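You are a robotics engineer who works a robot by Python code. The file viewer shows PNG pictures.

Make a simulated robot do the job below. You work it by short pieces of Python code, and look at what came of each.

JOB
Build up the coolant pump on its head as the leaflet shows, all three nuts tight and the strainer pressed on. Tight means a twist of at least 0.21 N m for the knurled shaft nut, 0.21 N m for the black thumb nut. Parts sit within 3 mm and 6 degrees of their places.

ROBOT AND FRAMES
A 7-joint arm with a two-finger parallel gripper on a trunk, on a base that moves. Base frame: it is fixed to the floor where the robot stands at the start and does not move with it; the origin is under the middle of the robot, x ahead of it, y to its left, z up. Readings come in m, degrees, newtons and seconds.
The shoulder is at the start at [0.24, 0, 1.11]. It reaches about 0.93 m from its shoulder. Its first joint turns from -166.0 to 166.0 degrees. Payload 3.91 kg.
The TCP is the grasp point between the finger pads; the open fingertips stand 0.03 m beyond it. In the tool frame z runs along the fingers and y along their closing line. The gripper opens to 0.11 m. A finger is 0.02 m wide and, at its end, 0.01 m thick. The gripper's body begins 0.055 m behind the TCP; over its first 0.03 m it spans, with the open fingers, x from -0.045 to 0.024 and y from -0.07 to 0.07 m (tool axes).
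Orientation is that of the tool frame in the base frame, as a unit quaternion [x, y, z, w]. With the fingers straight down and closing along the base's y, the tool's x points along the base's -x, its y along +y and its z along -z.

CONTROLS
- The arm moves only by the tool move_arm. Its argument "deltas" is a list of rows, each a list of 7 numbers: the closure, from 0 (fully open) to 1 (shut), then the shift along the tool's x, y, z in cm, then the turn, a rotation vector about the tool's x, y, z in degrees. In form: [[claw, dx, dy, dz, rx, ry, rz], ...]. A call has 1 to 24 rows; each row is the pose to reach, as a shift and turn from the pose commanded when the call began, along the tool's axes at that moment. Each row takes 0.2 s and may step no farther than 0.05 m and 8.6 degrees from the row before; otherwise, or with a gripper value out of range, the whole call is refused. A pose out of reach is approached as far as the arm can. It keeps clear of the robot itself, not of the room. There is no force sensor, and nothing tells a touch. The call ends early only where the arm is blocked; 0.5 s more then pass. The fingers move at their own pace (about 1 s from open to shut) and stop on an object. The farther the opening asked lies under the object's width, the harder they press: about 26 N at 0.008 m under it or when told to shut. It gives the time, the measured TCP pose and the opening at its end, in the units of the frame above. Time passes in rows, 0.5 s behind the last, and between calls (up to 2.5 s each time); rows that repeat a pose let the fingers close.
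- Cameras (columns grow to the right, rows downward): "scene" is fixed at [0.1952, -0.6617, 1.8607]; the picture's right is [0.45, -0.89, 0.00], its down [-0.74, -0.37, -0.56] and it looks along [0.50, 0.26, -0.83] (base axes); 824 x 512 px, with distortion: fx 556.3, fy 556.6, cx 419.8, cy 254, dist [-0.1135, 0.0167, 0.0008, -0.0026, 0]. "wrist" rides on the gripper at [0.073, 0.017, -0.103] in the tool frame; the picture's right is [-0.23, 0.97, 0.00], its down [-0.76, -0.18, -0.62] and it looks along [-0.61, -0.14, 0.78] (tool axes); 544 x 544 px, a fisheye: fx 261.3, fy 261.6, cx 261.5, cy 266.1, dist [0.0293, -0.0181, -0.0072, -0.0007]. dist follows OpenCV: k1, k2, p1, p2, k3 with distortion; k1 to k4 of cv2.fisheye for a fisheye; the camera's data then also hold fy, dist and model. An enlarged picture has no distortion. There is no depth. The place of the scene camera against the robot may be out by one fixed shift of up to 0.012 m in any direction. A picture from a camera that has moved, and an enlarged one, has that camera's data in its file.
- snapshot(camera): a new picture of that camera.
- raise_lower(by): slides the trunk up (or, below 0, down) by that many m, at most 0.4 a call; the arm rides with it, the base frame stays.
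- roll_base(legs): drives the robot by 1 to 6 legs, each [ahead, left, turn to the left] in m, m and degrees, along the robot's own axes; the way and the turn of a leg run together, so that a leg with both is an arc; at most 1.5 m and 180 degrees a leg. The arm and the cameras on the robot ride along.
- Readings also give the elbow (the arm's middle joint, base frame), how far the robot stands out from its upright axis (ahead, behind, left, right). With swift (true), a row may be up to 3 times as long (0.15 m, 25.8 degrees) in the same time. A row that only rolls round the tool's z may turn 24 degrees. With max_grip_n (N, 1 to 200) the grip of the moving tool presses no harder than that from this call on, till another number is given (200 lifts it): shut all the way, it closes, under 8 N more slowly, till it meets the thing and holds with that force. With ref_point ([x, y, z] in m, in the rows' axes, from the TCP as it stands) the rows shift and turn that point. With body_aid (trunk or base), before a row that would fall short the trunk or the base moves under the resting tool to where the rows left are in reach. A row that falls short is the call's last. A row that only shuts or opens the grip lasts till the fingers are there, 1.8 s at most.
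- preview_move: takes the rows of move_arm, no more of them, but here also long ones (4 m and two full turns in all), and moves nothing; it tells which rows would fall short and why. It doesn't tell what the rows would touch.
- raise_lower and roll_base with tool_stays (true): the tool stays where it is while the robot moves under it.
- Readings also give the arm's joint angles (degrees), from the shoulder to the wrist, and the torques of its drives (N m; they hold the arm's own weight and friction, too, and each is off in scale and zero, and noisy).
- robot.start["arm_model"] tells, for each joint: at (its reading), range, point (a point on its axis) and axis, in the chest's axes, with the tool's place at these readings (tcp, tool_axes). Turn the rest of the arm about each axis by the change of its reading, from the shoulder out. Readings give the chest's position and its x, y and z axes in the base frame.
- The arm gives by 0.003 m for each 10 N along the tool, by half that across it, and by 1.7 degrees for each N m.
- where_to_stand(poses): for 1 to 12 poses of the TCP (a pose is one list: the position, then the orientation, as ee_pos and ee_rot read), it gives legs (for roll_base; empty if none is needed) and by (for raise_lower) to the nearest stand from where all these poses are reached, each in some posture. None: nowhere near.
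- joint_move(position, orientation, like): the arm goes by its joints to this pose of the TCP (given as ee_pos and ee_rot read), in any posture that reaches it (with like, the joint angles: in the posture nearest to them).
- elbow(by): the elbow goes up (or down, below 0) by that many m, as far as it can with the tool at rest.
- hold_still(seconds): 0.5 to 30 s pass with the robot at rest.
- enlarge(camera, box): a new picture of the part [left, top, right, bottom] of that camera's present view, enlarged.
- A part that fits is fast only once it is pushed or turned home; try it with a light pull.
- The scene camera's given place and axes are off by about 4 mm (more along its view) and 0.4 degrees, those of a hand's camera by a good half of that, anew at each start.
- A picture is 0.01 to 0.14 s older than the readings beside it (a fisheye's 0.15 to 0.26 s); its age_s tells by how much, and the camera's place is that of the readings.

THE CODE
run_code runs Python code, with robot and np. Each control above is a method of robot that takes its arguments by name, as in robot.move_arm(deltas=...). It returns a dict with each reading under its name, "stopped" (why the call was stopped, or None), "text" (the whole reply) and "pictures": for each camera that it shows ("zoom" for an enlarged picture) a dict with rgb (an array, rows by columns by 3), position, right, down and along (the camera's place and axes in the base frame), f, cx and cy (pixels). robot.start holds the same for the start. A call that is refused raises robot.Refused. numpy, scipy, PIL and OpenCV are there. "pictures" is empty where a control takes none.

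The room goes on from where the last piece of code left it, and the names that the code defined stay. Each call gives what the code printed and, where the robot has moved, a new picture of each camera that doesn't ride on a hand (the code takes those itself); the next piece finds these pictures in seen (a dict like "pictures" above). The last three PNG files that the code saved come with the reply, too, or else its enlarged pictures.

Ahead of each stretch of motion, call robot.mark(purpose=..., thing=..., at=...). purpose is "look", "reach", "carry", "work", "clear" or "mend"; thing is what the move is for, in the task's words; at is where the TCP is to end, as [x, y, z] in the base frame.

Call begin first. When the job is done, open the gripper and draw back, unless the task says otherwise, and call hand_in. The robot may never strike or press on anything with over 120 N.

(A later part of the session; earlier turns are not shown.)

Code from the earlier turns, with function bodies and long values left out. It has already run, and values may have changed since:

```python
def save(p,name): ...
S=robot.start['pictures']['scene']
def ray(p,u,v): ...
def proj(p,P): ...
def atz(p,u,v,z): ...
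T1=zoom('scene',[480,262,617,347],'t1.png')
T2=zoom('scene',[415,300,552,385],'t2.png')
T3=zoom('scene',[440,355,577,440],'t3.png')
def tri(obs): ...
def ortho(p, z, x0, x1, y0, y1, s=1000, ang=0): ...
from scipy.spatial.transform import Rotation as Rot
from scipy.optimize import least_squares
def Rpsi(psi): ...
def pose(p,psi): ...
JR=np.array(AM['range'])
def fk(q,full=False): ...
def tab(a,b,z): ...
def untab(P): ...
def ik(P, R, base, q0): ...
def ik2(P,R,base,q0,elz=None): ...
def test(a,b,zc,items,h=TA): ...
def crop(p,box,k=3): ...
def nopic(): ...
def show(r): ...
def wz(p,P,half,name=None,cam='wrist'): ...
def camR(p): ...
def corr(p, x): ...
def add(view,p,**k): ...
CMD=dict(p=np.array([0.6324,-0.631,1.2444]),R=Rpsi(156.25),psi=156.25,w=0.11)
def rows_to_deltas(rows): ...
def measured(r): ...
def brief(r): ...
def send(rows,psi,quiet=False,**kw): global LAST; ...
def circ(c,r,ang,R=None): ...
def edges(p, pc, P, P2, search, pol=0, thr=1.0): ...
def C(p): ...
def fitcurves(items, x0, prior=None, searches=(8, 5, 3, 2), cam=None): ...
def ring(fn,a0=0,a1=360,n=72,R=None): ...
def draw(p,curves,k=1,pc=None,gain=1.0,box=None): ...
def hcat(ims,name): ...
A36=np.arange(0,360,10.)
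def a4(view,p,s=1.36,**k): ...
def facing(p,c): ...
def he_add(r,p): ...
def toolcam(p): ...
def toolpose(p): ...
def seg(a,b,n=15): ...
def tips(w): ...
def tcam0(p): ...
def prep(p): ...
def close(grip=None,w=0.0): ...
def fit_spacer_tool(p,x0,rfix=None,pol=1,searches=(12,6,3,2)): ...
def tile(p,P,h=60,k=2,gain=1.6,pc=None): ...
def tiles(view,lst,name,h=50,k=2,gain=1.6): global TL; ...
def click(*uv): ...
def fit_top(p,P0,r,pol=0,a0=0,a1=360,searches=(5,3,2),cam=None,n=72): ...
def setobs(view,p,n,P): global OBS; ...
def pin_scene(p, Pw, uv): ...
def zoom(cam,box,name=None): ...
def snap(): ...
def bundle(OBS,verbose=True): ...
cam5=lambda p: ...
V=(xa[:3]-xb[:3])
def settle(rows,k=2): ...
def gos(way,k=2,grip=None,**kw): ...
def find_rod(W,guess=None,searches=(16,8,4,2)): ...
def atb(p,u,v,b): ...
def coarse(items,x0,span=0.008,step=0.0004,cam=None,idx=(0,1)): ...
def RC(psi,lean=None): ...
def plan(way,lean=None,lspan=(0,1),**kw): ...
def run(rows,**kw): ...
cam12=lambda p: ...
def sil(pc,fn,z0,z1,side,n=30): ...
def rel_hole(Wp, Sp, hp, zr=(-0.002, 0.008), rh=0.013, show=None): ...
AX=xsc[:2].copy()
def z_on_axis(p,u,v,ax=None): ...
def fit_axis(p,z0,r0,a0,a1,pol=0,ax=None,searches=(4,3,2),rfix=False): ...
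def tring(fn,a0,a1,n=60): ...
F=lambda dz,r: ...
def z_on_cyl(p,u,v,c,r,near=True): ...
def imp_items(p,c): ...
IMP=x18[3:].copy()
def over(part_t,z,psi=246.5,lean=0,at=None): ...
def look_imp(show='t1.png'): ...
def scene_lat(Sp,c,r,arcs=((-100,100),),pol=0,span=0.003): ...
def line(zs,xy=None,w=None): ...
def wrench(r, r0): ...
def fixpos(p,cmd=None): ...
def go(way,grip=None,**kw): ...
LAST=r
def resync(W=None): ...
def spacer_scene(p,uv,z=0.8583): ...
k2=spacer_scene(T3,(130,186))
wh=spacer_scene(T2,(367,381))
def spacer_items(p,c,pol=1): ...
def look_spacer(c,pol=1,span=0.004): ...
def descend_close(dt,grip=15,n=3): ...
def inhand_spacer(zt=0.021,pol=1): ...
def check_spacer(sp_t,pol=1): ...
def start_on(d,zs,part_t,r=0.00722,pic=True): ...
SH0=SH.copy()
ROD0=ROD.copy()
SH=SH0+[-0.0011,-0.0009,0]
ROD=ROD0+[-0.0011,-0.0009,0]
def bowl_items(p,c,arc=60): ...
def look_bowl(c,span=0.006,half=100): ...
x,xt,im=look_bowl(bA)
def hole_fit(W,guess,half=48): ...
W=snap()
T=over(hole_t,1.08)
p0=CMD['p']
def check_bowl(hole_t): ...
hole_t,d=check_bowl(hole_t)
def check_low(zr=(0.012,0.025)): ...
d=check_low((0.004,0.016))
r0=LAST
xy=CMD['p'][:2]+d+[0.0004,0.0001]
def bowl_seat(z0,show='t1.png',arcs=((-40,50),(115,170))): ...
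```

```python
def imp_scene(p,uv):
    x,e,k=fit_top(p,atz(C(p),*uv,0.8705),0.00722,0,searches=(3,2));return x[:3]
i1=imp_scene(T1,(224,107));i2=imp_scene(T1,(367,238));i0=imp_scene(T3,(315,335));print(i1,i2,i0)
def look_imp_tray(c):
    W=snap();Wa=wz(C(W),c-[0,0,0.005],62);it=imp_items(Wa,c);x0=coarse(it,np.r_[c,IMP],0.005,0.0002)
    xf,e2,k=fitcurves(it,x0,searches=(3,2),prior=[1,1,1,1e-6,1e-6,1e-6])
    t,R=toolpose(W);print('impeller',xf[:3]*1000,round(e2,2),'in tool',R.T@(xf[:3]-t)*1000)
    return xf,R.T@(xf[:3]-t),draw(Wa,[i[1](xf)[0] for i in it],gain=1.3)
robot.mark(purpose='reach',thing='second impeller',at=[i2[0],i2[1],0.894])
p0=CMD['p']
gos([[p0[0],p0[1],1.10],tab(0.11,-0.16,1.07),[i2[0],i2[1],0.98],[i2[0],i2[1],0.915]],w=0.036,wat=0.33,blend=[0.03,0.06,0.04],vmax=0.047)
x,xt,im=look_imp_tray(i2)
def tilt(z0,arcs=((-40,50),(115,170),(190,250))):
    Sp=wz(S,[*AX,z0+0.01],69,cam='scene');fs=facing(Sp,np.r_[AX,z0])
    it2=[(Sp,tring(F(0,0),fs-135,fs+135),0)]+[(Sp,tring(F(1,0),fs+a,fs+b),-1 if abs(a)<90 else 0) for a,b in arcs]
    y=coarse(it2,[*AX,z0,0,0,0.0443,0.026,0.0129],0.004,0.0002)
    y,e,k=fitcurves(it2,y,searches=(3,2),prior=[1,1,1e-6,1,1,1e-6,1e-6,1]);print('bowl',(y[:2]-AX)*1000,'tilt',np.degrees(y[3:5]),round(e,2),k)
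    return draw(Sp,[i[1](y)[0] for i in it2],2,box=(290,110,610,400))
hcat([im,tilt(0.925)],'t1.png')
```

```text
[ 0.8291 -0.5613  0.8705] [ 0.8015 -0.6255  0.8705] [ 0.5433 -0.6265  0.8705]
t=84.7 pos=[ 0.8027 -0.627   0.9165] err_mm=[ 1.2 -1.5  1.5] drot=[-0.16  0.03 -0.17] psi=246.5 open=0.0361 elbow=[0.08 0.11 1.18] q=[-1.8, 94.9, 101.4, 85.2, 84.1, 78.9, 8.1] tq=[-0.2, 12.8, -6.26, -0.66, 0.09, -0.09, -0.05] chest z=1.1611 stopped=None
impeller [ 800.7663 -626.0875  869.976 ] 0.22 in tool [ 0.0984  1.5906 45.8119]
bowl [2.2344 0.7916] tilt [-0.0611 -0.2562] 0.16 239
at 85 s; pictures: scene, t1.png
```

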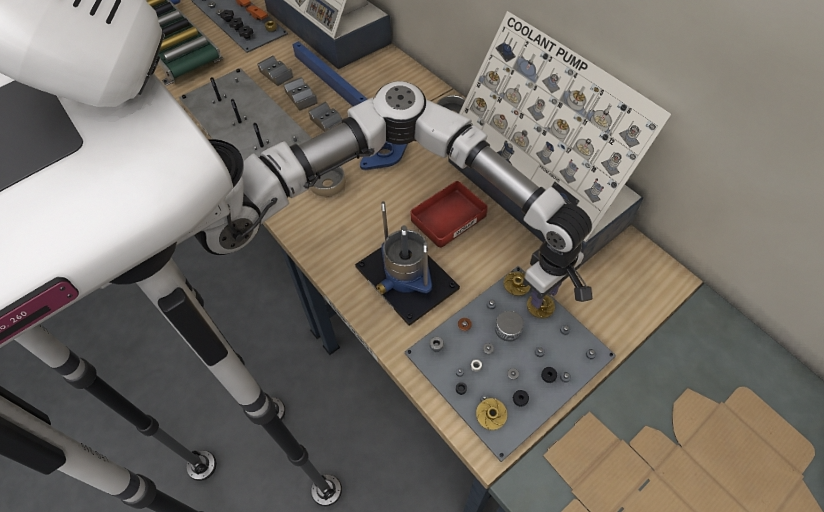

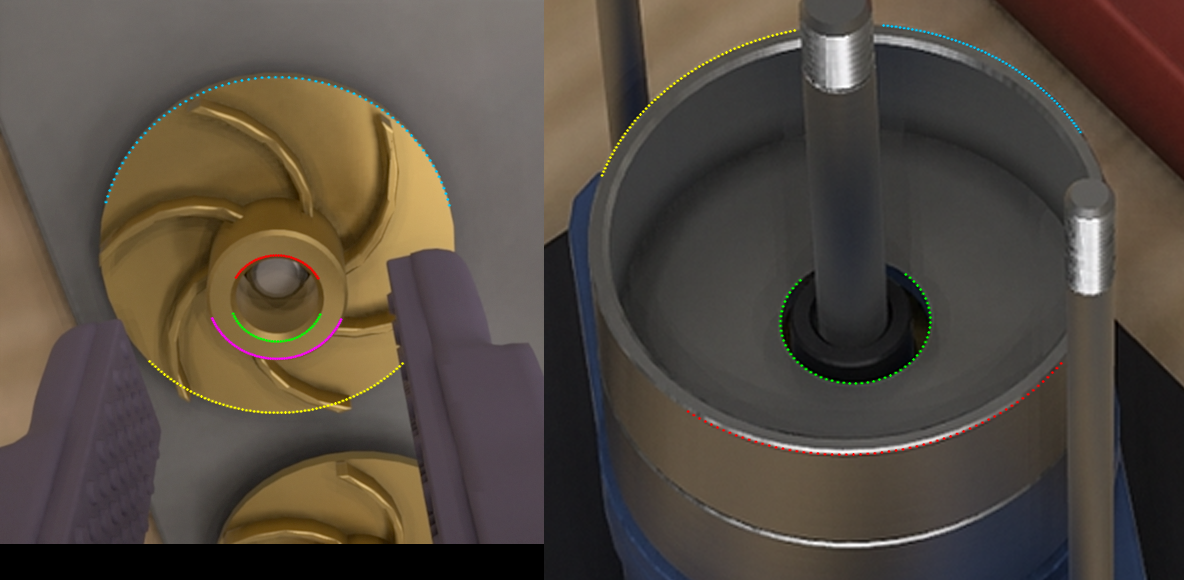

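```python
def grip_imp(xt):
    descend_close([xt[0],xt[1],xt[2]-0.0235],grip=26)
    W=snap();t,R=toolpose(W);Wa=wz(C(W),t+R@[0,0,0.028],65);P0=t+R@[0,0,0.0235];it=imp_items(Wa,P0);x0=coarse(it,np.r_[P0,IMP],0.003,0.0002)
    x,e,k=fitcurves(it,x0,searches=(3,2),prior=[1,1,1,1e-6,1e-6,1e-6]);pt=R.T@(x[:3]-t);print('in tool',pt*1000,round(e,2));return pt
def check_imp():
    W,Wa,Sp,x,sx,it=look_imp();d=(sx-x[:3])[:2];cs=np.r_[AX-d,x[2]];u,v=proj(C(Sp),cs)
    hcat([draw(Wa,[i[1](x)[0] for i in it]+[circ(sx,0.00495,A36)],gain=1.3,box=(90,100,460,470)),draw(Sp,[circ(cs-[0,0,0.0136],0.029,np.arange(0,360,6.)),circ(cs,0.0072,A36)],2,gain=1.3,box=[int(q) for q in (u-110,v-70,u+110,v+130)])],'t1.png')
    return d
imp_t=grip_imp(xt)
T=over(imp_t,1.0195+imp_t[2]+0.016+0.005)
robot.mark(purpose='carry',thing='second impeller',at=[T[0],T[1],0.972])
p0=CMD['p']
gos([[p0[0],p0[1],0.97],tab(0.08,-0.12,1.095),[T[0],T[1],1.10],T],blend=[0.04,0.06,0.02],vmax=0.045)
d=check_imp()
```

```text
t=86.6 pos=[ 0.7997 -0.6244  0.8921] err_mm=[-0.3  0.6 -0.6] drot=[-0.16  0.03 -0.17] psi=246.5 open=0.0214 elbow=[0.08 0.11 1.18] q=[-1.8, 93.3, 102.9, 85.4, 85.6, 77.2, 7.6] tq=[0.03, 12.87, -6.45, -0.91, 0.02, -0.01, 0.0] chest z=1.1611 stopped=None
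in tool [ 1.1667 -0.0191 23.727 ] 0.27
t=89.7 pos=[ 0.7433 -0.3385  1.0646] err_mm=[-1.3  1.2  0.4] drot=[-0.16  0.03 -0.17] psi=246.5 open=0.021 elbow=[-0.02  0.36  1.27] q=[-48.0, 106.1, 74.9, 138.2, 68.3, 87.5, -1.5] tq=[0.12, 7.23, -5.15, -3.19, -0.06, -0.03, -0.01] chest z=1.1628 stopped=None
impeller [ 743.5658 -340.2897 1040.7153] 0.29 in tool [ 1.1234  0.0295 23.7267]
rod [0.9039 0.7514 0.    ] 2.96 0.14 shaft-part by rod [1.4574 0.2465]
at 90 s; pictures: scene, t1.png
```

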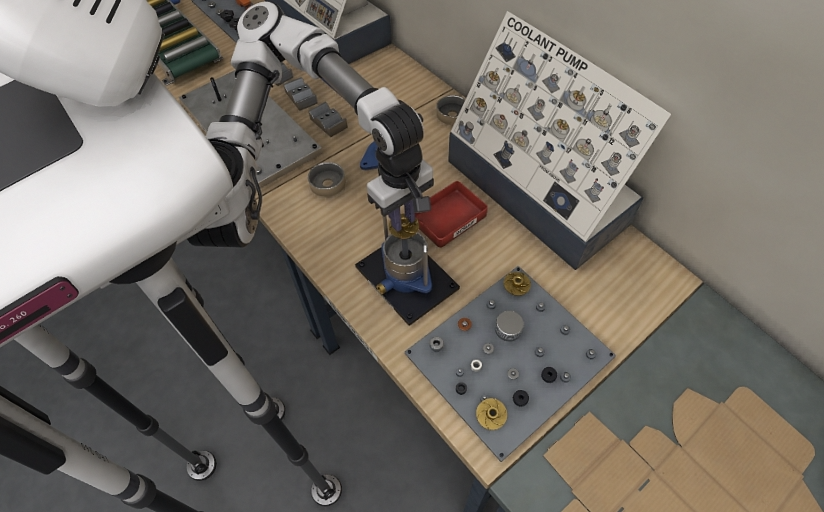

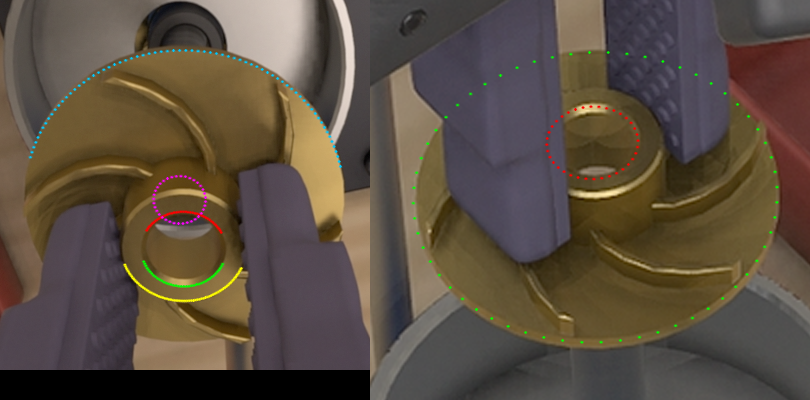

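```python
SH=SH0.copy();ROD=ROD0.copy()
def finish(ok,Fz,zend,thing,wopen=0.032):
    if not ok: raise RuntimeError('not started')
    xy=CMD['p'][:2]+np.clip(Fz[:2]/6700,-0.001,0.001);r0=LAST
    run(plan([[xy[0],xy[1],zend]],vmax=0.022));print('force',wrench(LAST,r0))
    robot.mark(purpose='clear',thing=thing,at=[xy[0],xy[1],1.09])
    send([(CMD['p'],CMD['R'],wopen)],CMD['psi'],quiet=True)
z=CMD['p'][2]
ok,Fz,im=start_on(d,[z-0.001,z-0.0035,z-0.007,z-0.011,z-0.015,z-0.017],imp_t);hcat([im],'t1.png')
finish(ok,Fz,0.9705,'second impeller')
W=snap();Wa=wz(C(W),[SH[0],SH[1],0.94],70);im2=draw(Wa,[circ([SH[0],SH[1],0.9455],0.011,A36)],gain=1.3,box=(70,70,480,480))
robot.mark(purpose='reach',thing='white spacer',at=[wh[0],wh[1],0.88])
p0=CMD['p']
gos([[p0[0],p0[1],1.10],tab(-0.02,-0.17,1.075),[wh[0],wh[1],0.98],[wh[0],wh[1],0.905]],blend=[0.03,0.06,0.04],vmax=0.047)
def white_items(p,c,pol=0):
    fa=facing(p,c)
    return [(p,ring(lambda x:(x[:3]-[0,0,0.0005],0.0105),fa+100,fa+260),-1),(p,ring(lambda x:(x[:3]-[0,0,0.0112],0.0105),fa-55,fa+55,40),-1),(p,ring(lambda x:(x[:3],0.00722),fa-70,fa+70,40),0)]
black_items=spacer_items;spacer_items=white_items
x,xt,im3=look_spacer(wh);hcat([im,im2,im3],'t1.png')
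```

```text
t=91.4 pos=[ 0.744  -0.3389  1.0472] err_mm=[-2.   0.6 -0. ] drot=[-0.25 -0.03 -0.17] psi=246.5 open=0.021 elbow=[-0.02  0.36  1.26] q=[-48.0, 105.2, 77.5, 139.1, 70.9, 86.2, -1.8] tq=[0.77, 7.26, -4.94, -2.79, 0.1, -0.06, -0.01] chest z=1.1628 stopped=None
force on tool [-0.2166  0.5318  1.4808]
t=92.7 pos=[ 0.7446 -0.3372  0.9703] err_mm=[-1.4  2.2 -0.2] drot=[-0.51 -0.06 -0.17] psi=246.5 open=0.021 elbow=[-0.01  0.36  1.23] q=[-46.4, 101.1, 91.1, 141.5, 84.1, 80.2, -4.1] tq=[-1.57, 8.48, -4.54, -0.3, -0.22, 0.9, -0.05] chest z=1.1628 stopped=None
force [-0.0759 -5.8695 -2.5819]
t=96.9 pos=[ 0.6215 -0.5602  0.9039] err_mm=[ 0.2 -0.9 -1.1] drot=[ 0.03 -0.25 -0.01] psi=246.5 open=0.0325 elbow=[0.08 0.08 1.2 ] q=[2.1, 98.5, 103.3, 112.7, 87.3, 74.7, -23.2] tq=[-0.58, 10.47, -6.05, -0.31, -0.01, -0.08, -0.04] chest z=1.1584 stopped=None
spacer [ 619.6116 -559.7421  858.3   ] 0.46 152 in tool [ 0.8323  2.2383 46.0332]
at 97 s; pictures: scene, t1.png
```

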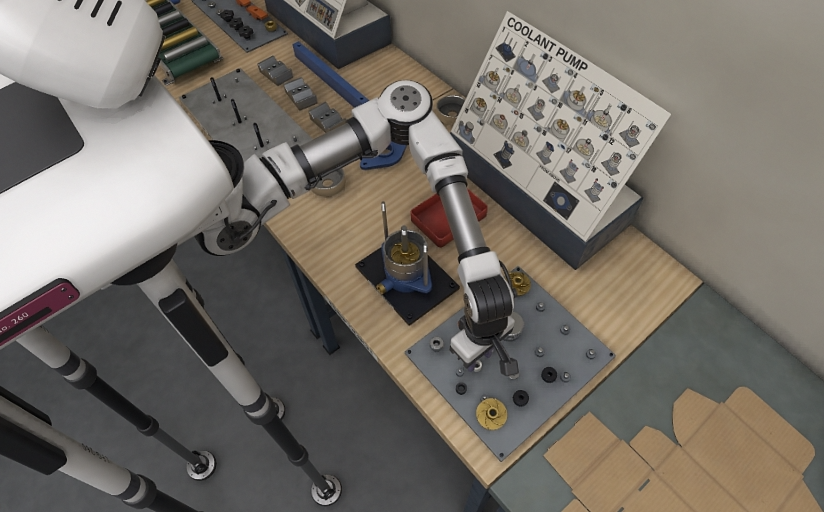

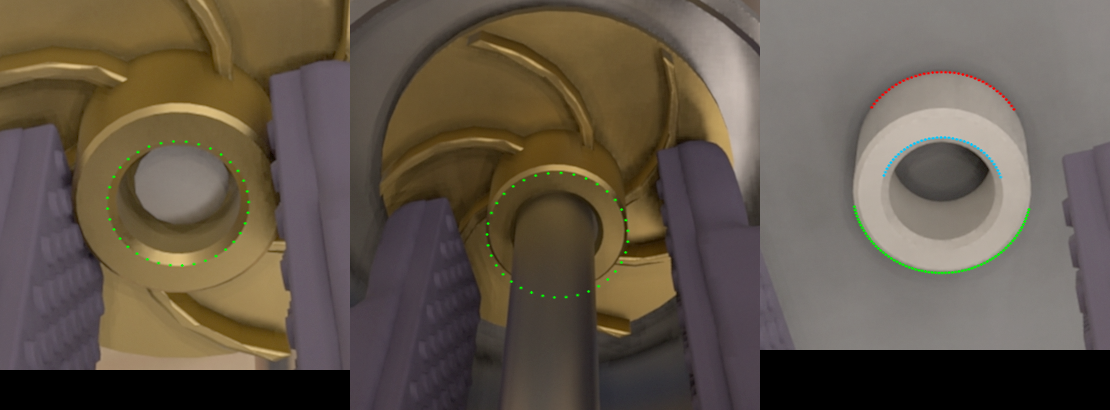

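```python
pCs=atz(C(T2),269,414,0.8603);w1s=atz(C(T2),438,280,0.8603);print(untab(pCs)-untab(wh),untab(w1s)-untab(wh))
dv=RC(246.5)@np.array([xt[0]-0.0006,xt[1],xt[2]-0.021]);T=CMD['p']+dv
rows=plan([[T[0],T[1],T[2]+0.012],T],n=5,blend=0.004,psi=267,turn=(0,0.6),w=0.0285);rows.append((T,rows[-1][1],0.0,267,0))
run(rows,max_grip_n=15)
sp_t,im=inhand_spacer(pol=0)
T=over(sp_t,1.057)
robot.mark(purpose='carry',thing='white spacer',at=[T[0],T[1],0.979])
p0=CMD['p']
gos([[p0[0],p0[1],0.97],tab(-0.015,-0.14,1.09),[T[0],T[1],1.09],T],psi=246.5,turn=(0.15,0.7),blend=[0.04,0.05,0.015],vmax=0.045)
d=check_spacer(sp_t,0)
```

```text
[-0.0327  0.0114  0.002 ] [0.0418 0.0111 0.002 ]
t=99.3 pos=[ 0.6192 -0.5576  0.8796] err_mm=[ 0.   1.  -0.4] drot=[ 0.16 -0.17  0.08] psi=267.0 open=0.0201 elbow=[0.08 0.08 1.19] q=[2.8, 96.9, 106.1, 112.3, 89.6, 72.7, -44.4] tq=[0.13, 10.41, -6.02, -0.27, 0.01, 0.04, -0.04] chest z=1.1583 stopped=None
spacer [ 619.7129 -560.3817  858.675 ] 0.52 133 in tool [ 2.1595  0.1085 20.9961]
t=102.4 pos=[ 0.7467 -0.3363  1.0573] err_mm=[0.5 1.7 0.3] drot=[ 0.1   0.06 -0.07] psi=246.5 open=0.0201 elbow=[-0.02  0.37  1.24] q=[-47.3, 101.0, 74.4, 138.4, 71.0, 91.9, -2.6] tq=[0.17, 7.7, -4.96, -2.51, -0.12, 0.02, -0.02] chest z=1.1606 stopped=None
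spacer in tool [ 2.1984  0.1007 20.9962] 0.53
rod [-0.6006 -1.1001  0.    ] 2.95 0.15 shaft-part by rod [-1.7859 -1.8945]
at 102 s; pictures: scene, t1.png
```

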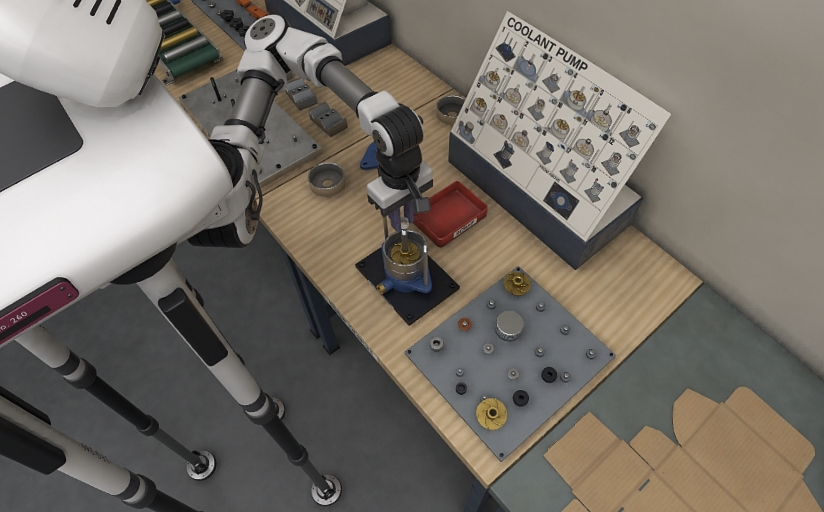

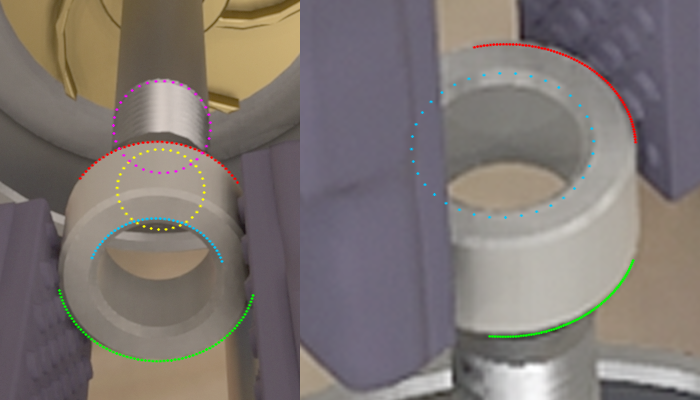

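```python
z=CMD['p'][2]
ok,Fz,im=start_on(np.array([-0.0015,-0.0015]),[z-0.0005,z-0.003,z-0.0065,z-0.0105,z-0.0145,z-0.0165],sp_t);hcat([im],'t1.png')
finish(ok,Fz,0.9785,'white spacer',0.031)
spacer_items=black_items
W=snap();Wa=wz(C(W),[SH[0],SH[1],0.95],60);im2=draw(Wa,[circ([SH[0],SH[1],0.957],0.0105,A36)],gain=1.3,box=(70,70,480,480))
HD=zoom('scene',[400,70,537,155]);P0=atz(C(HD),315,267,0.842);P0[2]=0.870;fs=facing(HD,P0)
it=[(HD,ring(lambda x:(x[:3],0.0443),fs-130,fs+20),0),(HD,ring(lambda x:(x[:3],0.0443),fs+170,fs+230),0),(HD,ring(lambda x:(x[:3]-[0,0,0.0295],0.0129),fs+140,fs+250),0)]
bD=coarse(it,P0,0.008);bD,e,k=fitcurves(it,bD,searches=(3,2),prior=[1,1,1e-6]);print(bD,untab(bD),e)
hcat([im,im2,draw(HD,[i[1](bD)[0] for i in it],box=(190,120,420,360))],'t1.png')
base=(*LAST['robot x, y, heading'],1.16)
def ik3(P,R,j2=95,q0=(-30,95,100,50,85,85,100)):
    Rb=Rot.from_euler('z',base[2],degrees=True).as_matrix();c=np.array([base[0],base[1],base[3]])+Rb@[0.14,0,0];Pc=Rb.T@(P-c);Rc=Rb.T@R
    def f(q):
        p,Rt=fk(q);return np.r_[(p-Pc)*1000,Rot.from_matrix(Rt@Rc.T).as_rotvec()*300,(q[1]-j2)*0.02]
    s=least_squares(f,np.array(q0,float),bounds=(JR[:,0],JR[:,1]));pts=fk(s.x,True)[2]
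    return np.round(s.x),round(np.linalg.norm(s.fun[:6]),1),np.round(untab(Rb@pts[3]+c),3),np.round(untab(Rb@pts[5]+c),3)
for psi in (175,185,195):
    for ln in (-12,-16):
        Rg=RC(psi,ln);print(psi,ln,*ik3(bD-Rg[:,2]*0.02,Rg,90))
```

```text
t=103.8 pos=[ 0.7447 -0.3382  1.0417] err_mm=[0.  1.3 1.2] drot=[ 0.16 -0.03 -0.07] psi=246.5 open=0.0201 elbow=[-0.01  0.36  1.23] q=[-46.6, 100.3, 77.0, 139.2, 73.4, 90.6, -3.6] tq=[0.51, 7.89, -4.79, -1.47, -0.2, -0.48, -0.07] chest z=1.1606 stopped=None
force on tool [1.6534 1.6156 1.7091]
t=105.0 pos=[ 0.7445 -0.3359  0.9799] err_mm=[-0.4  3.3  1.4] drot=[ 0.    0.   -0.07] psi=246.5 open=0.0201 elbow=[-0.01  0.36  1.2 ] q=[-46.4, 96.1, 87.6, 141.3, 84.4, 86.6, -4.7] tq=[0.24, 7.3, -3.35, 0.58, -0.88, 0.38, 0.01] chest z=1.1612 stopped=None
force [ 1.6183 -5.2047  2.0164]
[ 1.2604 -0.2105  0.87  ] [0.4203 0.3248 0.87  ] 0.8950959115485542
175 -12 [-39.  90. 104.  50.  87.  69. 150.] 0.0 [0.02  0.334 1.151] [0.376 0.31  1.09 ]
175 -16 [-43.  90. 104.  56.  92.  65. 146.] 0.0 [0.009 0.35  1.152] [0.362 0.305 1.086]
185 -12 [-38.  90. 104.  49.  89.  70. 140.] 0.0 [0.024 0.328 1.151] [0.379 0.302 1.09 ]
185 -16 [-41.  90. 104.  56.  94.  67. 135.] 0.0 [0.013 0.343 1.152] [0.366 0.295 1.086]
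195 -12 [-37.  90. 104.  48.  90.  71. 129.] 0.0 [0.028 0.321 1.151] [0.384 0.296 1.09 ]
195 -16 [-40.  90. 104.  54.  95.  69. 124.] 0.0 [0.019 0.335 1.152] [0.372 0.286 1.086]
at 106 s; pictures: scene, t1.png
```

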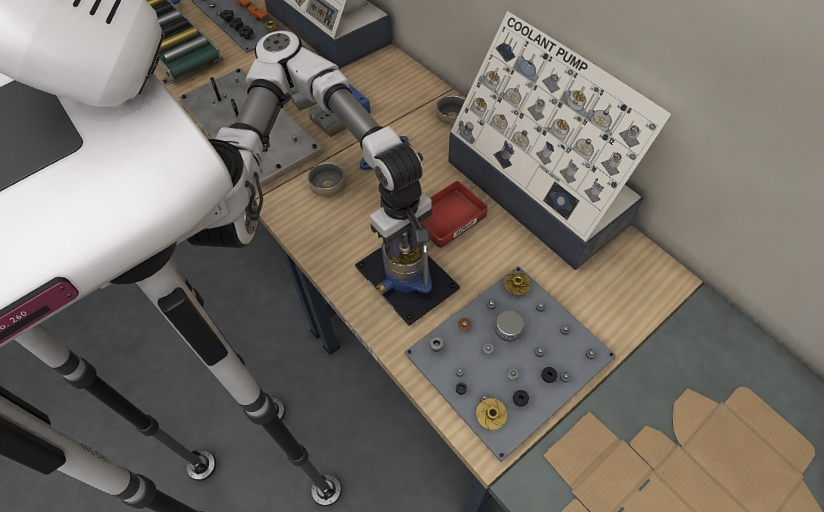

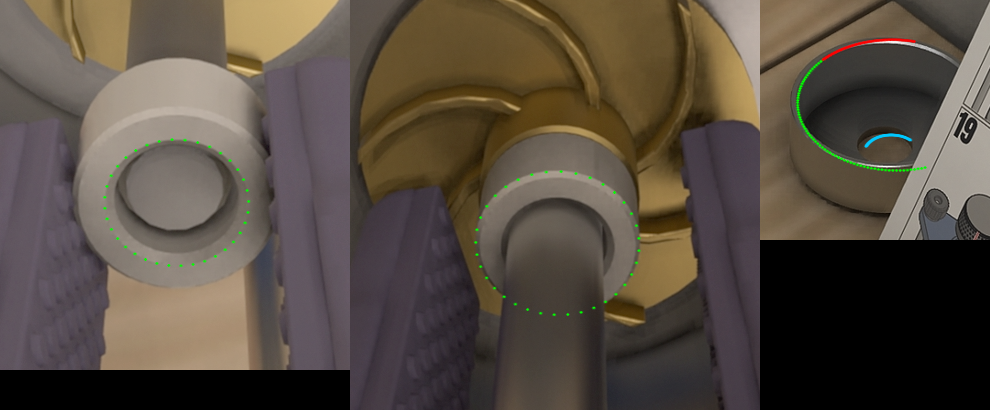

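```python
bD=np.array([1.2605,-0.2075,0.870]);Rg=RC(180,-12);off=-Rg[:,2]*0.02
robot.mark(purpose='reach',thing='third stage bowl',at=[float(v) for v in bD+off])
p0=CMD['p']
rows=settle(plan([[p0[0],p0[1],1.11],tab(0.17,0.33,1.06),tab(0.41,0.33,0.96),bD+off+[0,0,0.028]],psi=180,turn=(0.2,0.7),w=0.11,wat=0.2,lean=-12,lspan=(0.3,0.8),blend=[0.03,0.1,0.03],vmax=0.047))
print(len(rows),robot.preview_move(deltas=rows_to_deltas([x[:3] for x in rows[-24:]]))['text'])
run(rows)
x,xt,im=look_bowl(bD,0.012);hcat([im],'t1.png')
```

```text
24 every row is in reach
t=110.8 pos=[ 1.2569 -0.2075  0.9196] err_mm=[0.6 0.  2. ] drot=[-0.23  0.07 -0.02] psi=180.0 open=0.1098 elbow=[0.02 0.34 1.14] q=[-40.5, 87.1, 91.6, 50.6, 97.9, 77.0, 145.8] tq=[-0.36, 15.43, -4.69, -0.01, 0.18, -0.36, 0.1] chest z=1.1592 stopped=None
bowl [1263.1061 -207.4907  870.    ] 0.36 free [1263.6718 -207.5591  869.1483] 0.22 in tool [ 4.2165 -0.0644 49.0629]
at 111 s; pictures: scene, t1.png
```

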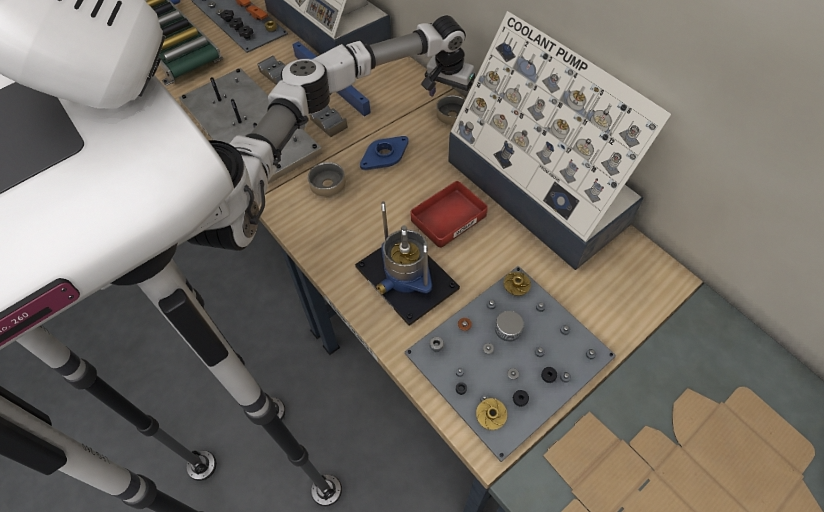

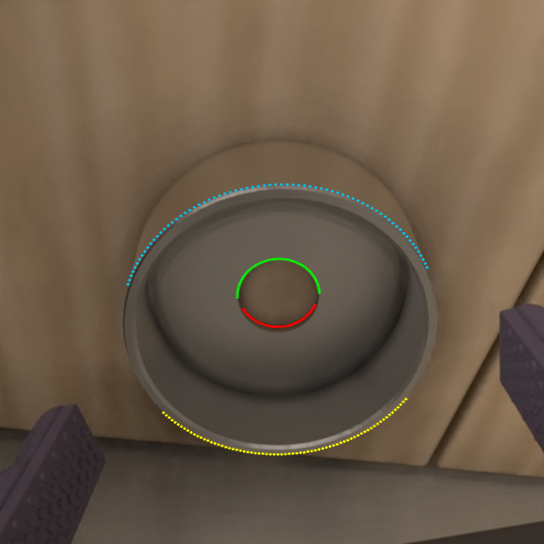

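```python
descend_close([xt[0]-0.0004,xt[1],xt[2]+0.0008-0.016],grip=26)
Rg=RC(180,-12);hole_t=np.array([0,0,0.016])+Rg.T@[0,0,-0.026]
dz=-(RC(246.5,-12)@hole_t)[2]
T=over(hole_t,1.033+dz,lean=-12)
robot.mark(purpose='carry',thing='third stage bowl',at=[T[0],T[1],0.953+dz])
p0=CMD['p']
gos([tab(0.41,0.335,0.96),tab(0.17,0.31,1.09),[T[0],T[1],1.10],T],psi=246.5,turn=(0.3,0.88),blend=[0.04,0.1,0.02],vmax=0.046)
hole_t,d=check_bowl(hole_t)
```

```text
t=113.0 pos=[ 1.2602 -0.2067  0.8858] err_mm=[0.6 0.9 2.2] drot=[-0.23  0.07 -0.02] psi=180.0 open=0.0873 elbow=[0.02 0.33 1.12] q=[-39.3, 84.5, 92.7, 47.7, 98.7, 74.2, 146.9] tq=[-0.12, 16.13, -4.38, 0.53, 0.34, -0.37, -0.07] chest z=1.1592 stopped=None
t=117.7 pos=[ 0.743  -0.3431  1.074 ] err_mm=[-0.9 -0.2 -0.7] drot=[ 0.16 -0.12  0.11] psi=246.5 open=0.0873 elbow=[-0.    0.31  1.3 ] q=[-39.8, 112.4, 77.8, 133.9, 64.6, 95.1, -4.8] tq=[-0.37, 7.56, -5.45, -3.09, 0.05, 0.48, 0.03] chest z=1.1608 stopped=None
hole [ 744.8687 -339.5843 1032.3993] 0.1 in tool [ 5.2785  0.152  41.5708]
rod [-0.2382 -0.0792  0.    ] 2.94 0.15 shaft-part by rod [ 0.1125 -0.3895]
at 118 s; pictures: scene, t1.png
```

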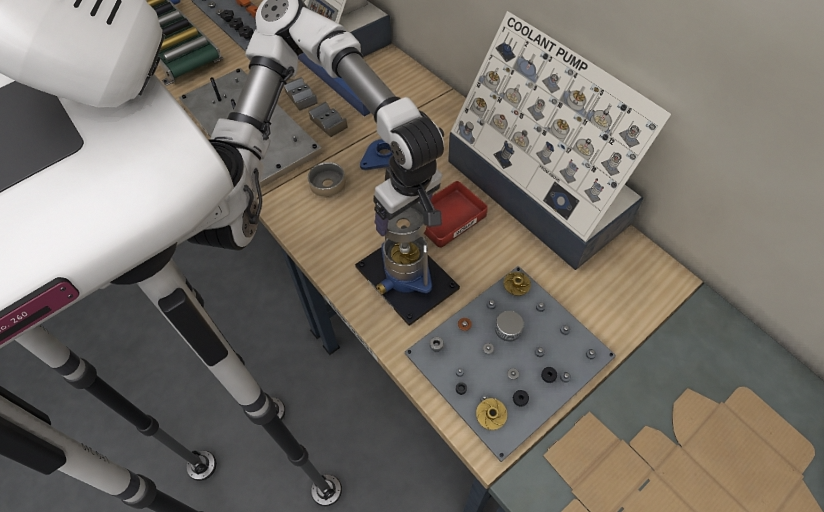

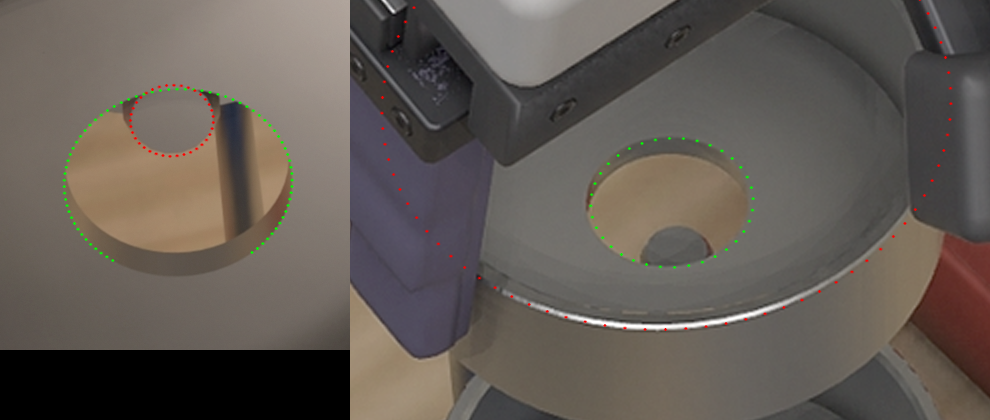

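```python
dz=-(RC(246.5,-12)@hole_t)[2];xy=CMD['p'][:2]+d+[0.001,0.0]
gos([[xy[0],xy[1],0.964+dz]],vmax=0.025,k=1)
d=check_low((0.004,0.016))
```

```text
t=119.1 pos=[ 0.7436 -0.3453  1.0063] err_mm=[-1.4 -2.   0.5] drot=[ 0.16 -0.12  0.11] psi=246.5 open=0.0873 elbow=[0.01 0.31 1.27] q=[-37.3, 108.2, 88.2, 136.5, 74.4, 90.3, -7.6] tq=[0.42, 7.86, -5.5, -2.48, -0.02, 0.52, 0.02] chest z=1.1584 stopped=None
hole [ 745.5425 -340.642   964.1834   12.9024] 0.15 shaft lateral [-0.8618  6.0241] 0.21 60 [ 0.8264 -0.5631]
hole [ 745.6597 -339.5923  964.1834   12.9198] 0.11 shaft lateral [-0.2657  6.0331] 0.12 59 [ 0.5087 -0.8609]
shaft - hole [-1.3937 -0.5149]
at 119 s; pictures: scene, t1.png
```

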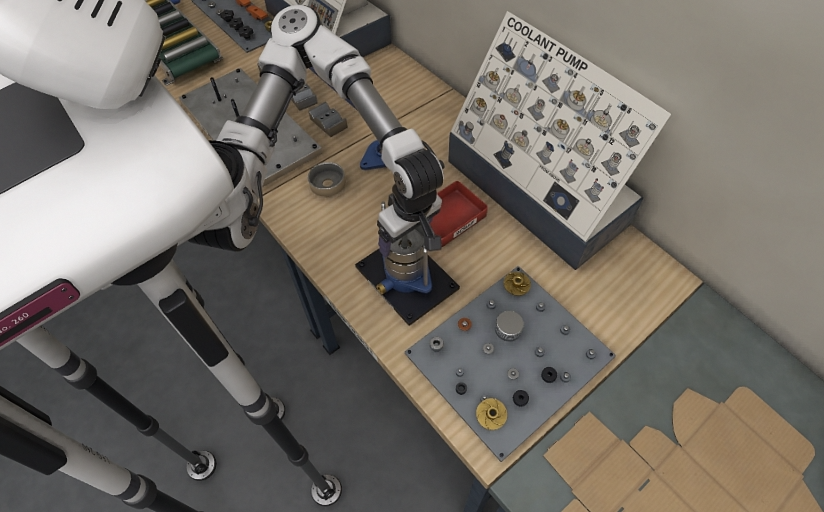

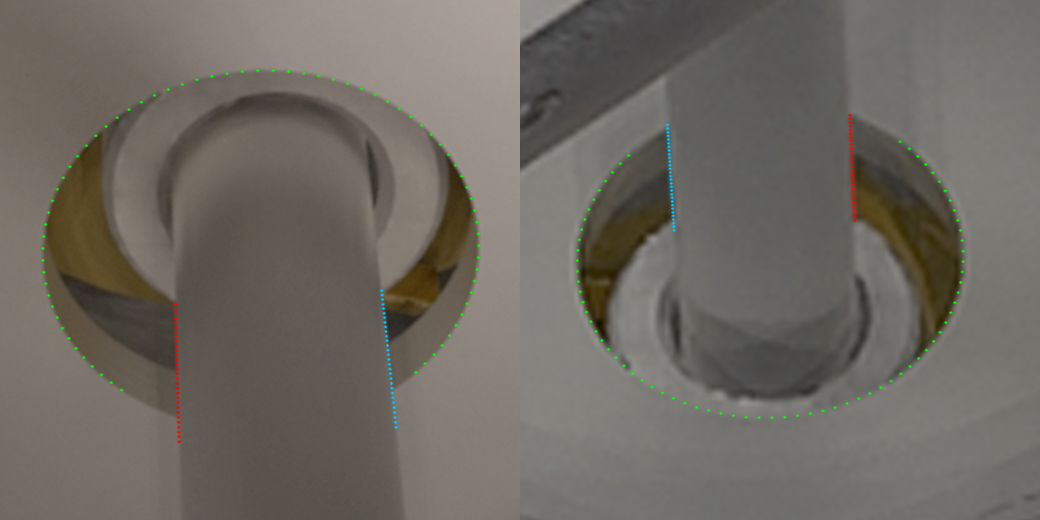

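```python
r0=LAST;xy=CMD['p'][:2]+d+[0.0009,0.0002];z=CMD['p'][2]
run(line([z-0.002,z-0.006,z-0.0095,z-0.0115],xy));print(wrench(LAST,r0))
robot.mark(purpose='clear',thing='third stage bowl',at=[xy[0],xy[1],1.09])
send([(CMD['p'],CMD['R'],0.1)],CMD['psi'])
bowl_seat(0.953,'t2.png')
robot.mark(purpose='reach',thing='third impeller',at=[i1[0],i1[1],0.894])
p0=CMD['p']
gos([[p0[0],p0[1],1.10],tab(0.12,-0.125,1.08),[i1[0],i1[1],1.0],[i1[0],i1[1],0.915]],w=0.036,wat=0.33,lean=0,lspan=(0.25,0.7),blend=[0.03,0.06,0.04],vmax=0.047)
x,xt,im=look_imp_tray(i1)
hcat([im,tilt(0.953)],'t1.png');nopic()
```

```text
t=120.2 pos=[ 0.7438 -0.3439  0.9959] err_mm=[-0.7 -0.3  1.6] drot=[ 0.24 -0.19 -0.15] psi=246.5 open=0.0873 elbow=[0.01 0.31 1.27] q=[-36.8, 107.6, 89.9, 136.6, 76.0, 89.6, -8.0] tq=[0.95, 6.89, -4.59, -1.36, -0.26, -0.6, 0.0] chest z=1.1586 stopped=None
[3.1675 2.5462 6.164 ]
t=120.9 pos=[ 0.7457 -0.3437  0.993 ] err_mm=[ 1.2 -0.1 -1.3] drot=[ 0.24 -0.19 -0.15] psi=246.5 open=0.1003 elbow=[0.02 0.31 1.27] q=[-36.7, 107.5, 90.1, 136.7, 76.2, 89.5, -8.1] tq=[0.03, 8.38, -4.96, -1.37, -0.05, 0.32, -0.05] chest z=1.1584 stopped=None
hole [ 747.0678 -338.9073  953.       13.0172] 0.09 shaft lateral [-1.356   6.0184] 0.13 60 [ 0.8282 -0.5604]
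hole [ 746.9189 -339.6572  953.       12.9177] 0.11 shaft lateral [-1.0236  6.0179] 0.18 46 [ 0.5078 -0.8615]
offset [ 1.386  -0.3712] hole top z 0.9542883104098095 0.17
t=124.0 pos=[ 0.8291 -0.5614  0.9158] err_mm=[-0.  -0.1  0.8] drot=[0.1  0.06 0.09] psi=246.5 open=0.0361 elbow=[0.08 0.18 1.19] q=[-13.1, 95.3, 100.2, 95.9, 85.6, 79.3, 8.3] tq=[-0.01, 11.73, -6.5, -0.6, 0.08, -0.13, -0.06] chest z=1.1584 stopped=None
impeller [ 828.866  -562.4484  868.6683] 0.22 in tool [ 1.9878  0.2462 47.2165]
bowl [2.2496 0.2348] tilt [ 0.0084 -0.2333] 0.14 239
at 124 s; pictures: scene, t2.png, t1.png, none.png
```

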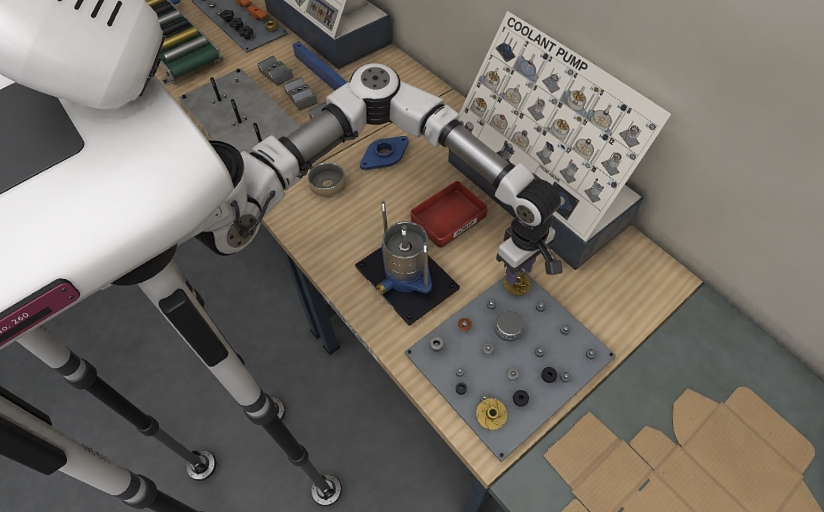

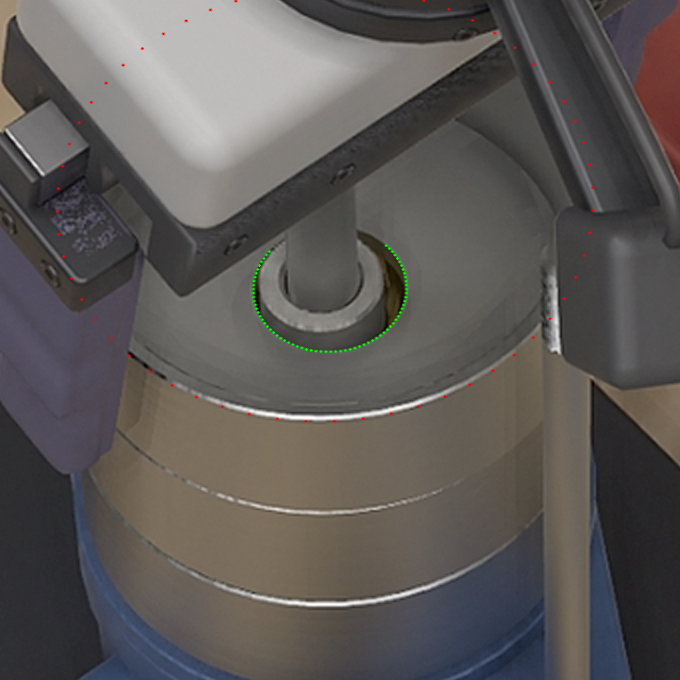

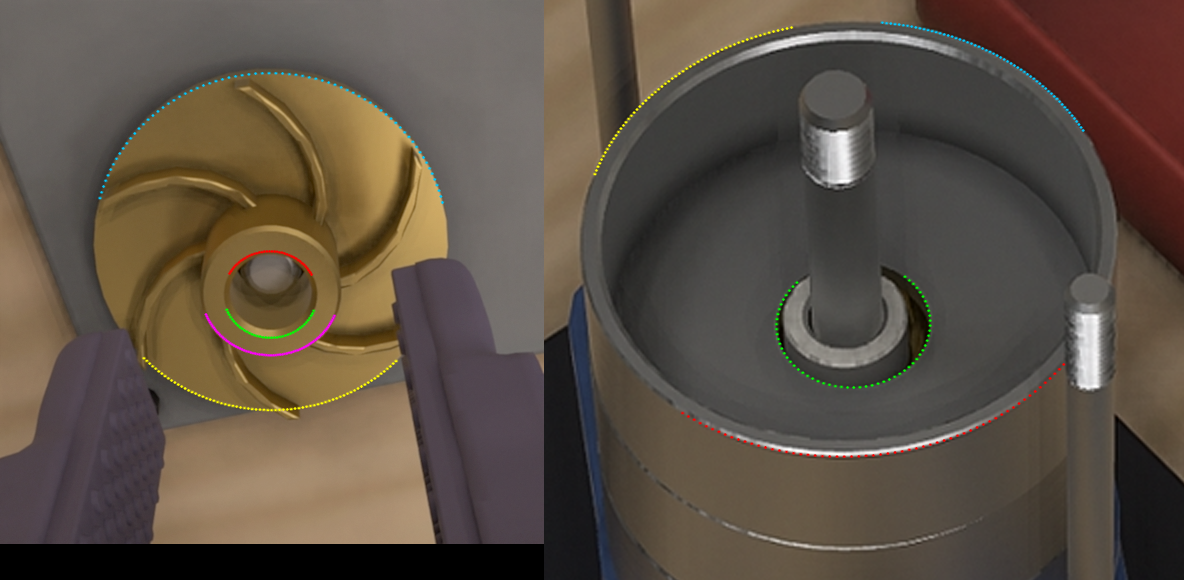

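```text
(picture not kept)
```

```python
imp_t=grip_imp(xt+[0,0,-0.0004])
T=over(imp_t,1.0195+imp_t[2]+0.016+0.005)
robot.mark(purpose='carry',thing='third impeller',at=[T[0],T[1],0.998])
p0=CMD['p']
gos([[p0[0],p0[1],0.99],tab(0.09,-0.10,1.095),[T[0],T[1],1.10],T],blend=[0.04,0.06,0.02],vmax=0.045)
d=check_imp()
```

```text
t=125.7 pos=[ 0.8282 -0.5639  0.8928] err_mm=[ 0.1 -0.9  1.1] drot=[ 0.1   0.06 -0.01] psi=246.5 open=0.0202 elbow=[0.08 0.17 1.17] q=[-12.2, 93.6, 102.0, 94.9, 87.3, 77.8, 8.1] tq=[0.24, 11.73, -6.63, -0.83, 0.03, -0.04, -0.01] chest z=1.1584 stopped=None
in tool [-1.3364  0.0351 23.4158] 0.47
t=128.7 pos=[ 0.7433 -0.3388  1.0638] err_mm=[-1.4  2.3 -0.1] drot=[ 0.1   0.06 -0.01] psi=246.5 open=0.0202 elbow=[-0.03  0.36  1.27] q=[-47.7, 105.6, 75.0, 138.1, 68.5, 88.1, -1.9] tq=[0.43, 7.46, -5.3, -2.9, -0.02, -0.07, -0.02] chest z=1.1619 stopped=None
impeller [ 744.3796 -338.2731 1040.1406] 0.25 in tool [-1.3542  0.0566 23.4158]
rod [-0.4736 -0.4518  0.    ] 2.96 0.13 shaft-part by rod [ 0.3662 -2.0733]
at 129 s; pictures: scene, t1.png
```

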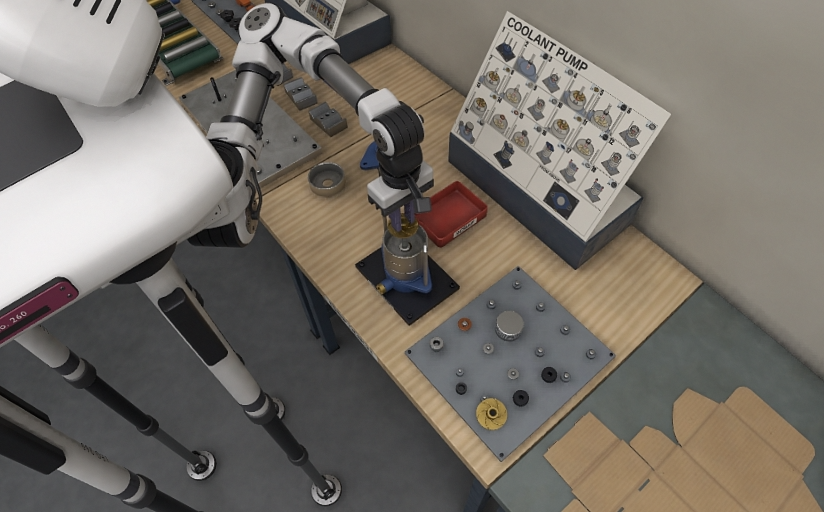

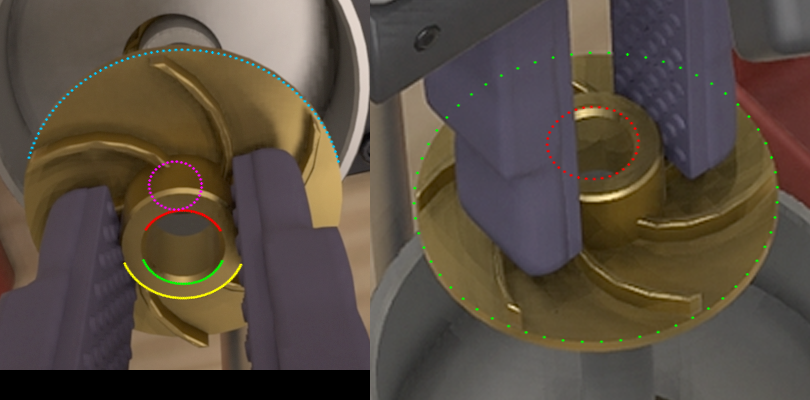

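```python
z=CMD['p'][2]
ok,Fz,im=start_on(np.array([0.0004,-0.0019]),[z-0.001,z-0.0035,z-0.007,z-0.011,z-0.015,z-0.017],imp_t);hcat([im],'t1.png')
finish(ok,Fz,0.998,'third impeller')
W=snap();Wa=wz(C(W),[SH[0],SH[1],0.968],70);im2=draw(Wa,[circ([SH[0],SH[1],0.9735],0.011,A36)],gain=1.3,box=(70,70,480,480))
robot.mark(purpose='reach',thing='third black spacer',at=[k2[0],k2[1],0.88])
p0=CMD['p']
gos([[p0[0],p0[1],1.10],tab(-0.055,-0.18,1.075),[k2[0],k2[1],0.98],[k2[0],k2[1],0.905]],blend=[0.03,0.06,0.04],vmax=0.047)
x,xt,im3=look_spacer(k2);hcat([im,im2,im3],'t1.png')
```

```text
t=130.2 pos=[ 0.7455 -0.3432  1.0469] err_mm=[ 0.4 -0.2 -0. ] drot=[0.29 0.19 0.09] psi=246.5 open=0.0202 elbow=[-0.02  0.36  1.26] q=[-46.9, 104.8, 77.9, 138.5, 71.0, 86.9, -2.4] tq=[0.6, 7.49, -5.39, -3.46, 0.8, -0.57, -0.02] chest z=1.1619 stopped=None
force on tool [-2.233   3.7412  2.2625]
t=131.2 pos=[ 0.7446 -0.3424  0.9978] err_mm=[-0.2  0.1 -0.2] drot=[0.22 0.28 0.09] psi=246.5 open=0.0202 elbow=[-0.01  0.36  1.24] q=[-46.1, 102.3, 86.1, 140.3, 78.8, 83.1, -3.6] tq=[-1.31, 7.63, -4.69, -2.81, 1.29, 0.01, 0.05] chest z=1.162 stopped=None
force [-2.911  -1.9603  2.4146]
t=135.8 pos=[ 0.5663 -0.5531  0.9052] err_mm=[ 0.8 -0.3  0.2] drot=[ 0.03 -0.25 -0.07] psi=246.5 open=0.0324 elbow=[0.07 0.05 1.19] q=[7.3, 96.2, 102.0, 115.3, 89.5, 76.7, -31.6] tq=[-0.63, 10.31, -6.32, 0.08, 0.05, -0.06, -0.04] chest z=1.1623 stopped=None
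spacer [ 564.5415 -553.5882  858.3   ] 0.23 101 in tool [ 1.536   1.3219 46.6085]
at 136 s; pictures: scene, t1.png
```

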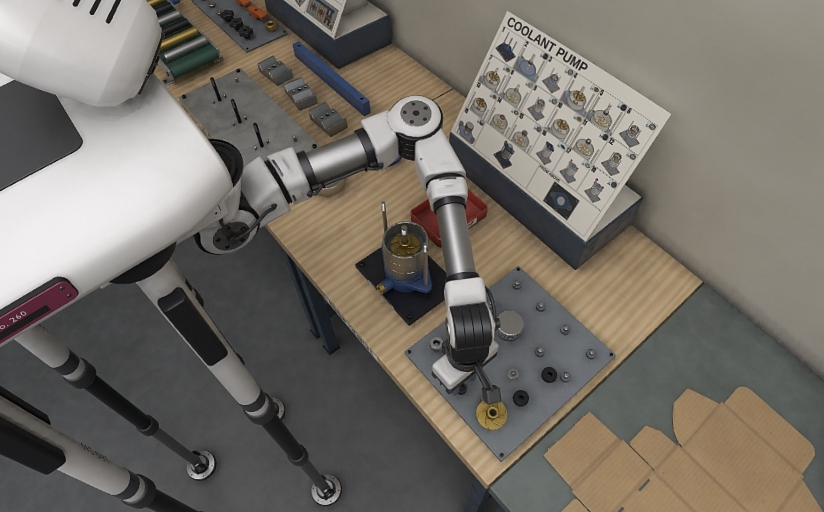

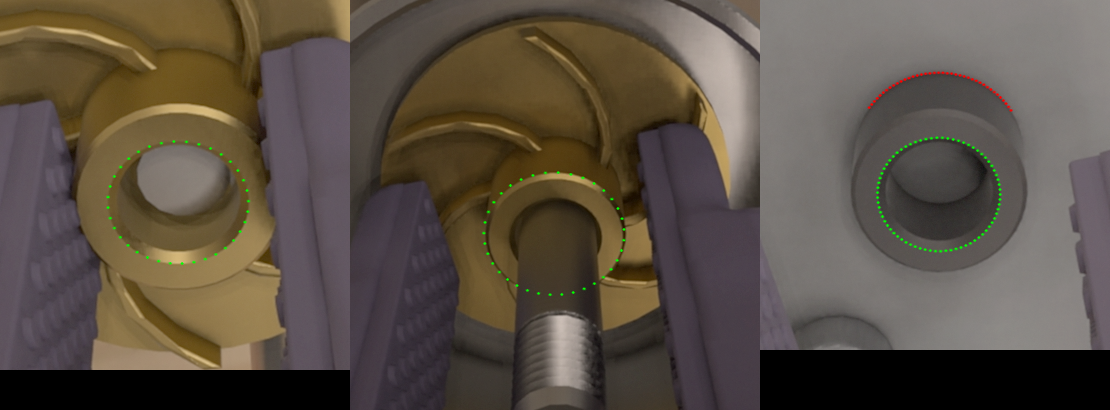

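```python
descend_close([xt[0]+0.0008,xt[1],xt[2]-0.021])
sp_t,im=inhand_spacer()
T=over(sp_t,1.057)+[-0.0008,-0.0012,0]
robot.mark(purpose='carry',thing='third black spacer',at=[T[0],T[1],1.007])
p0=CMD['p']
gos([[p0[0],p0[1],0.97],tab(-0.045,-0.15,1.09),[T[0],T[1],1.09],T],blend=[0.04,0.05,0.015],vmax=0.045)
d=check_spacer(sp_t)
```

```text
t=138.1 pos=[ 0.564  -0.5542  0.8792] err_mm=[ 0.6  0.3 -0.2] drot=[ 0.03 -0.25 -0.07] psi=246.5 open=0.0201 elbow=[0.07 0.04 1.18] q=[8.2, 94.4, 104.6, 114.4, 92.2, 75.0, -32.0] tq=[0.68, 10.3, -6.37, -0.34, 0.1, -0.08, 0.05] chest z=1.1623 stopped=None
spacer [ 564.2248 -553.7272  858.4992] 0.27 92 in tool [-0.4256  0.1683 21.    ]
t=141.2 pos=[ 0.7438 -0.3407  1.057 ] err_mm=[-0.6  0.9  0. ] drot=[ 0.13 -0.19 -0.07] psi=246.5 open=0.02 elbow=[-0.01  0.36  1.22] q=[-45.4, 98.7, 73.2, 138.1, 71.8, 94.6, -4.4] tq=[0.38, 7.63, -5.15, -2.42, -0.05, -0.09, -0.03] chest z=1.1583 stopped=None
spacer in tool [-0.4639  0.1689 21.0001] 0.37
rod [-0.9183 -0.8028  0.    ] 2.96 0.15 shaft-part by rod [-0.1989 -0.2797]
at 141 s; pictures: scene, t1.png
```

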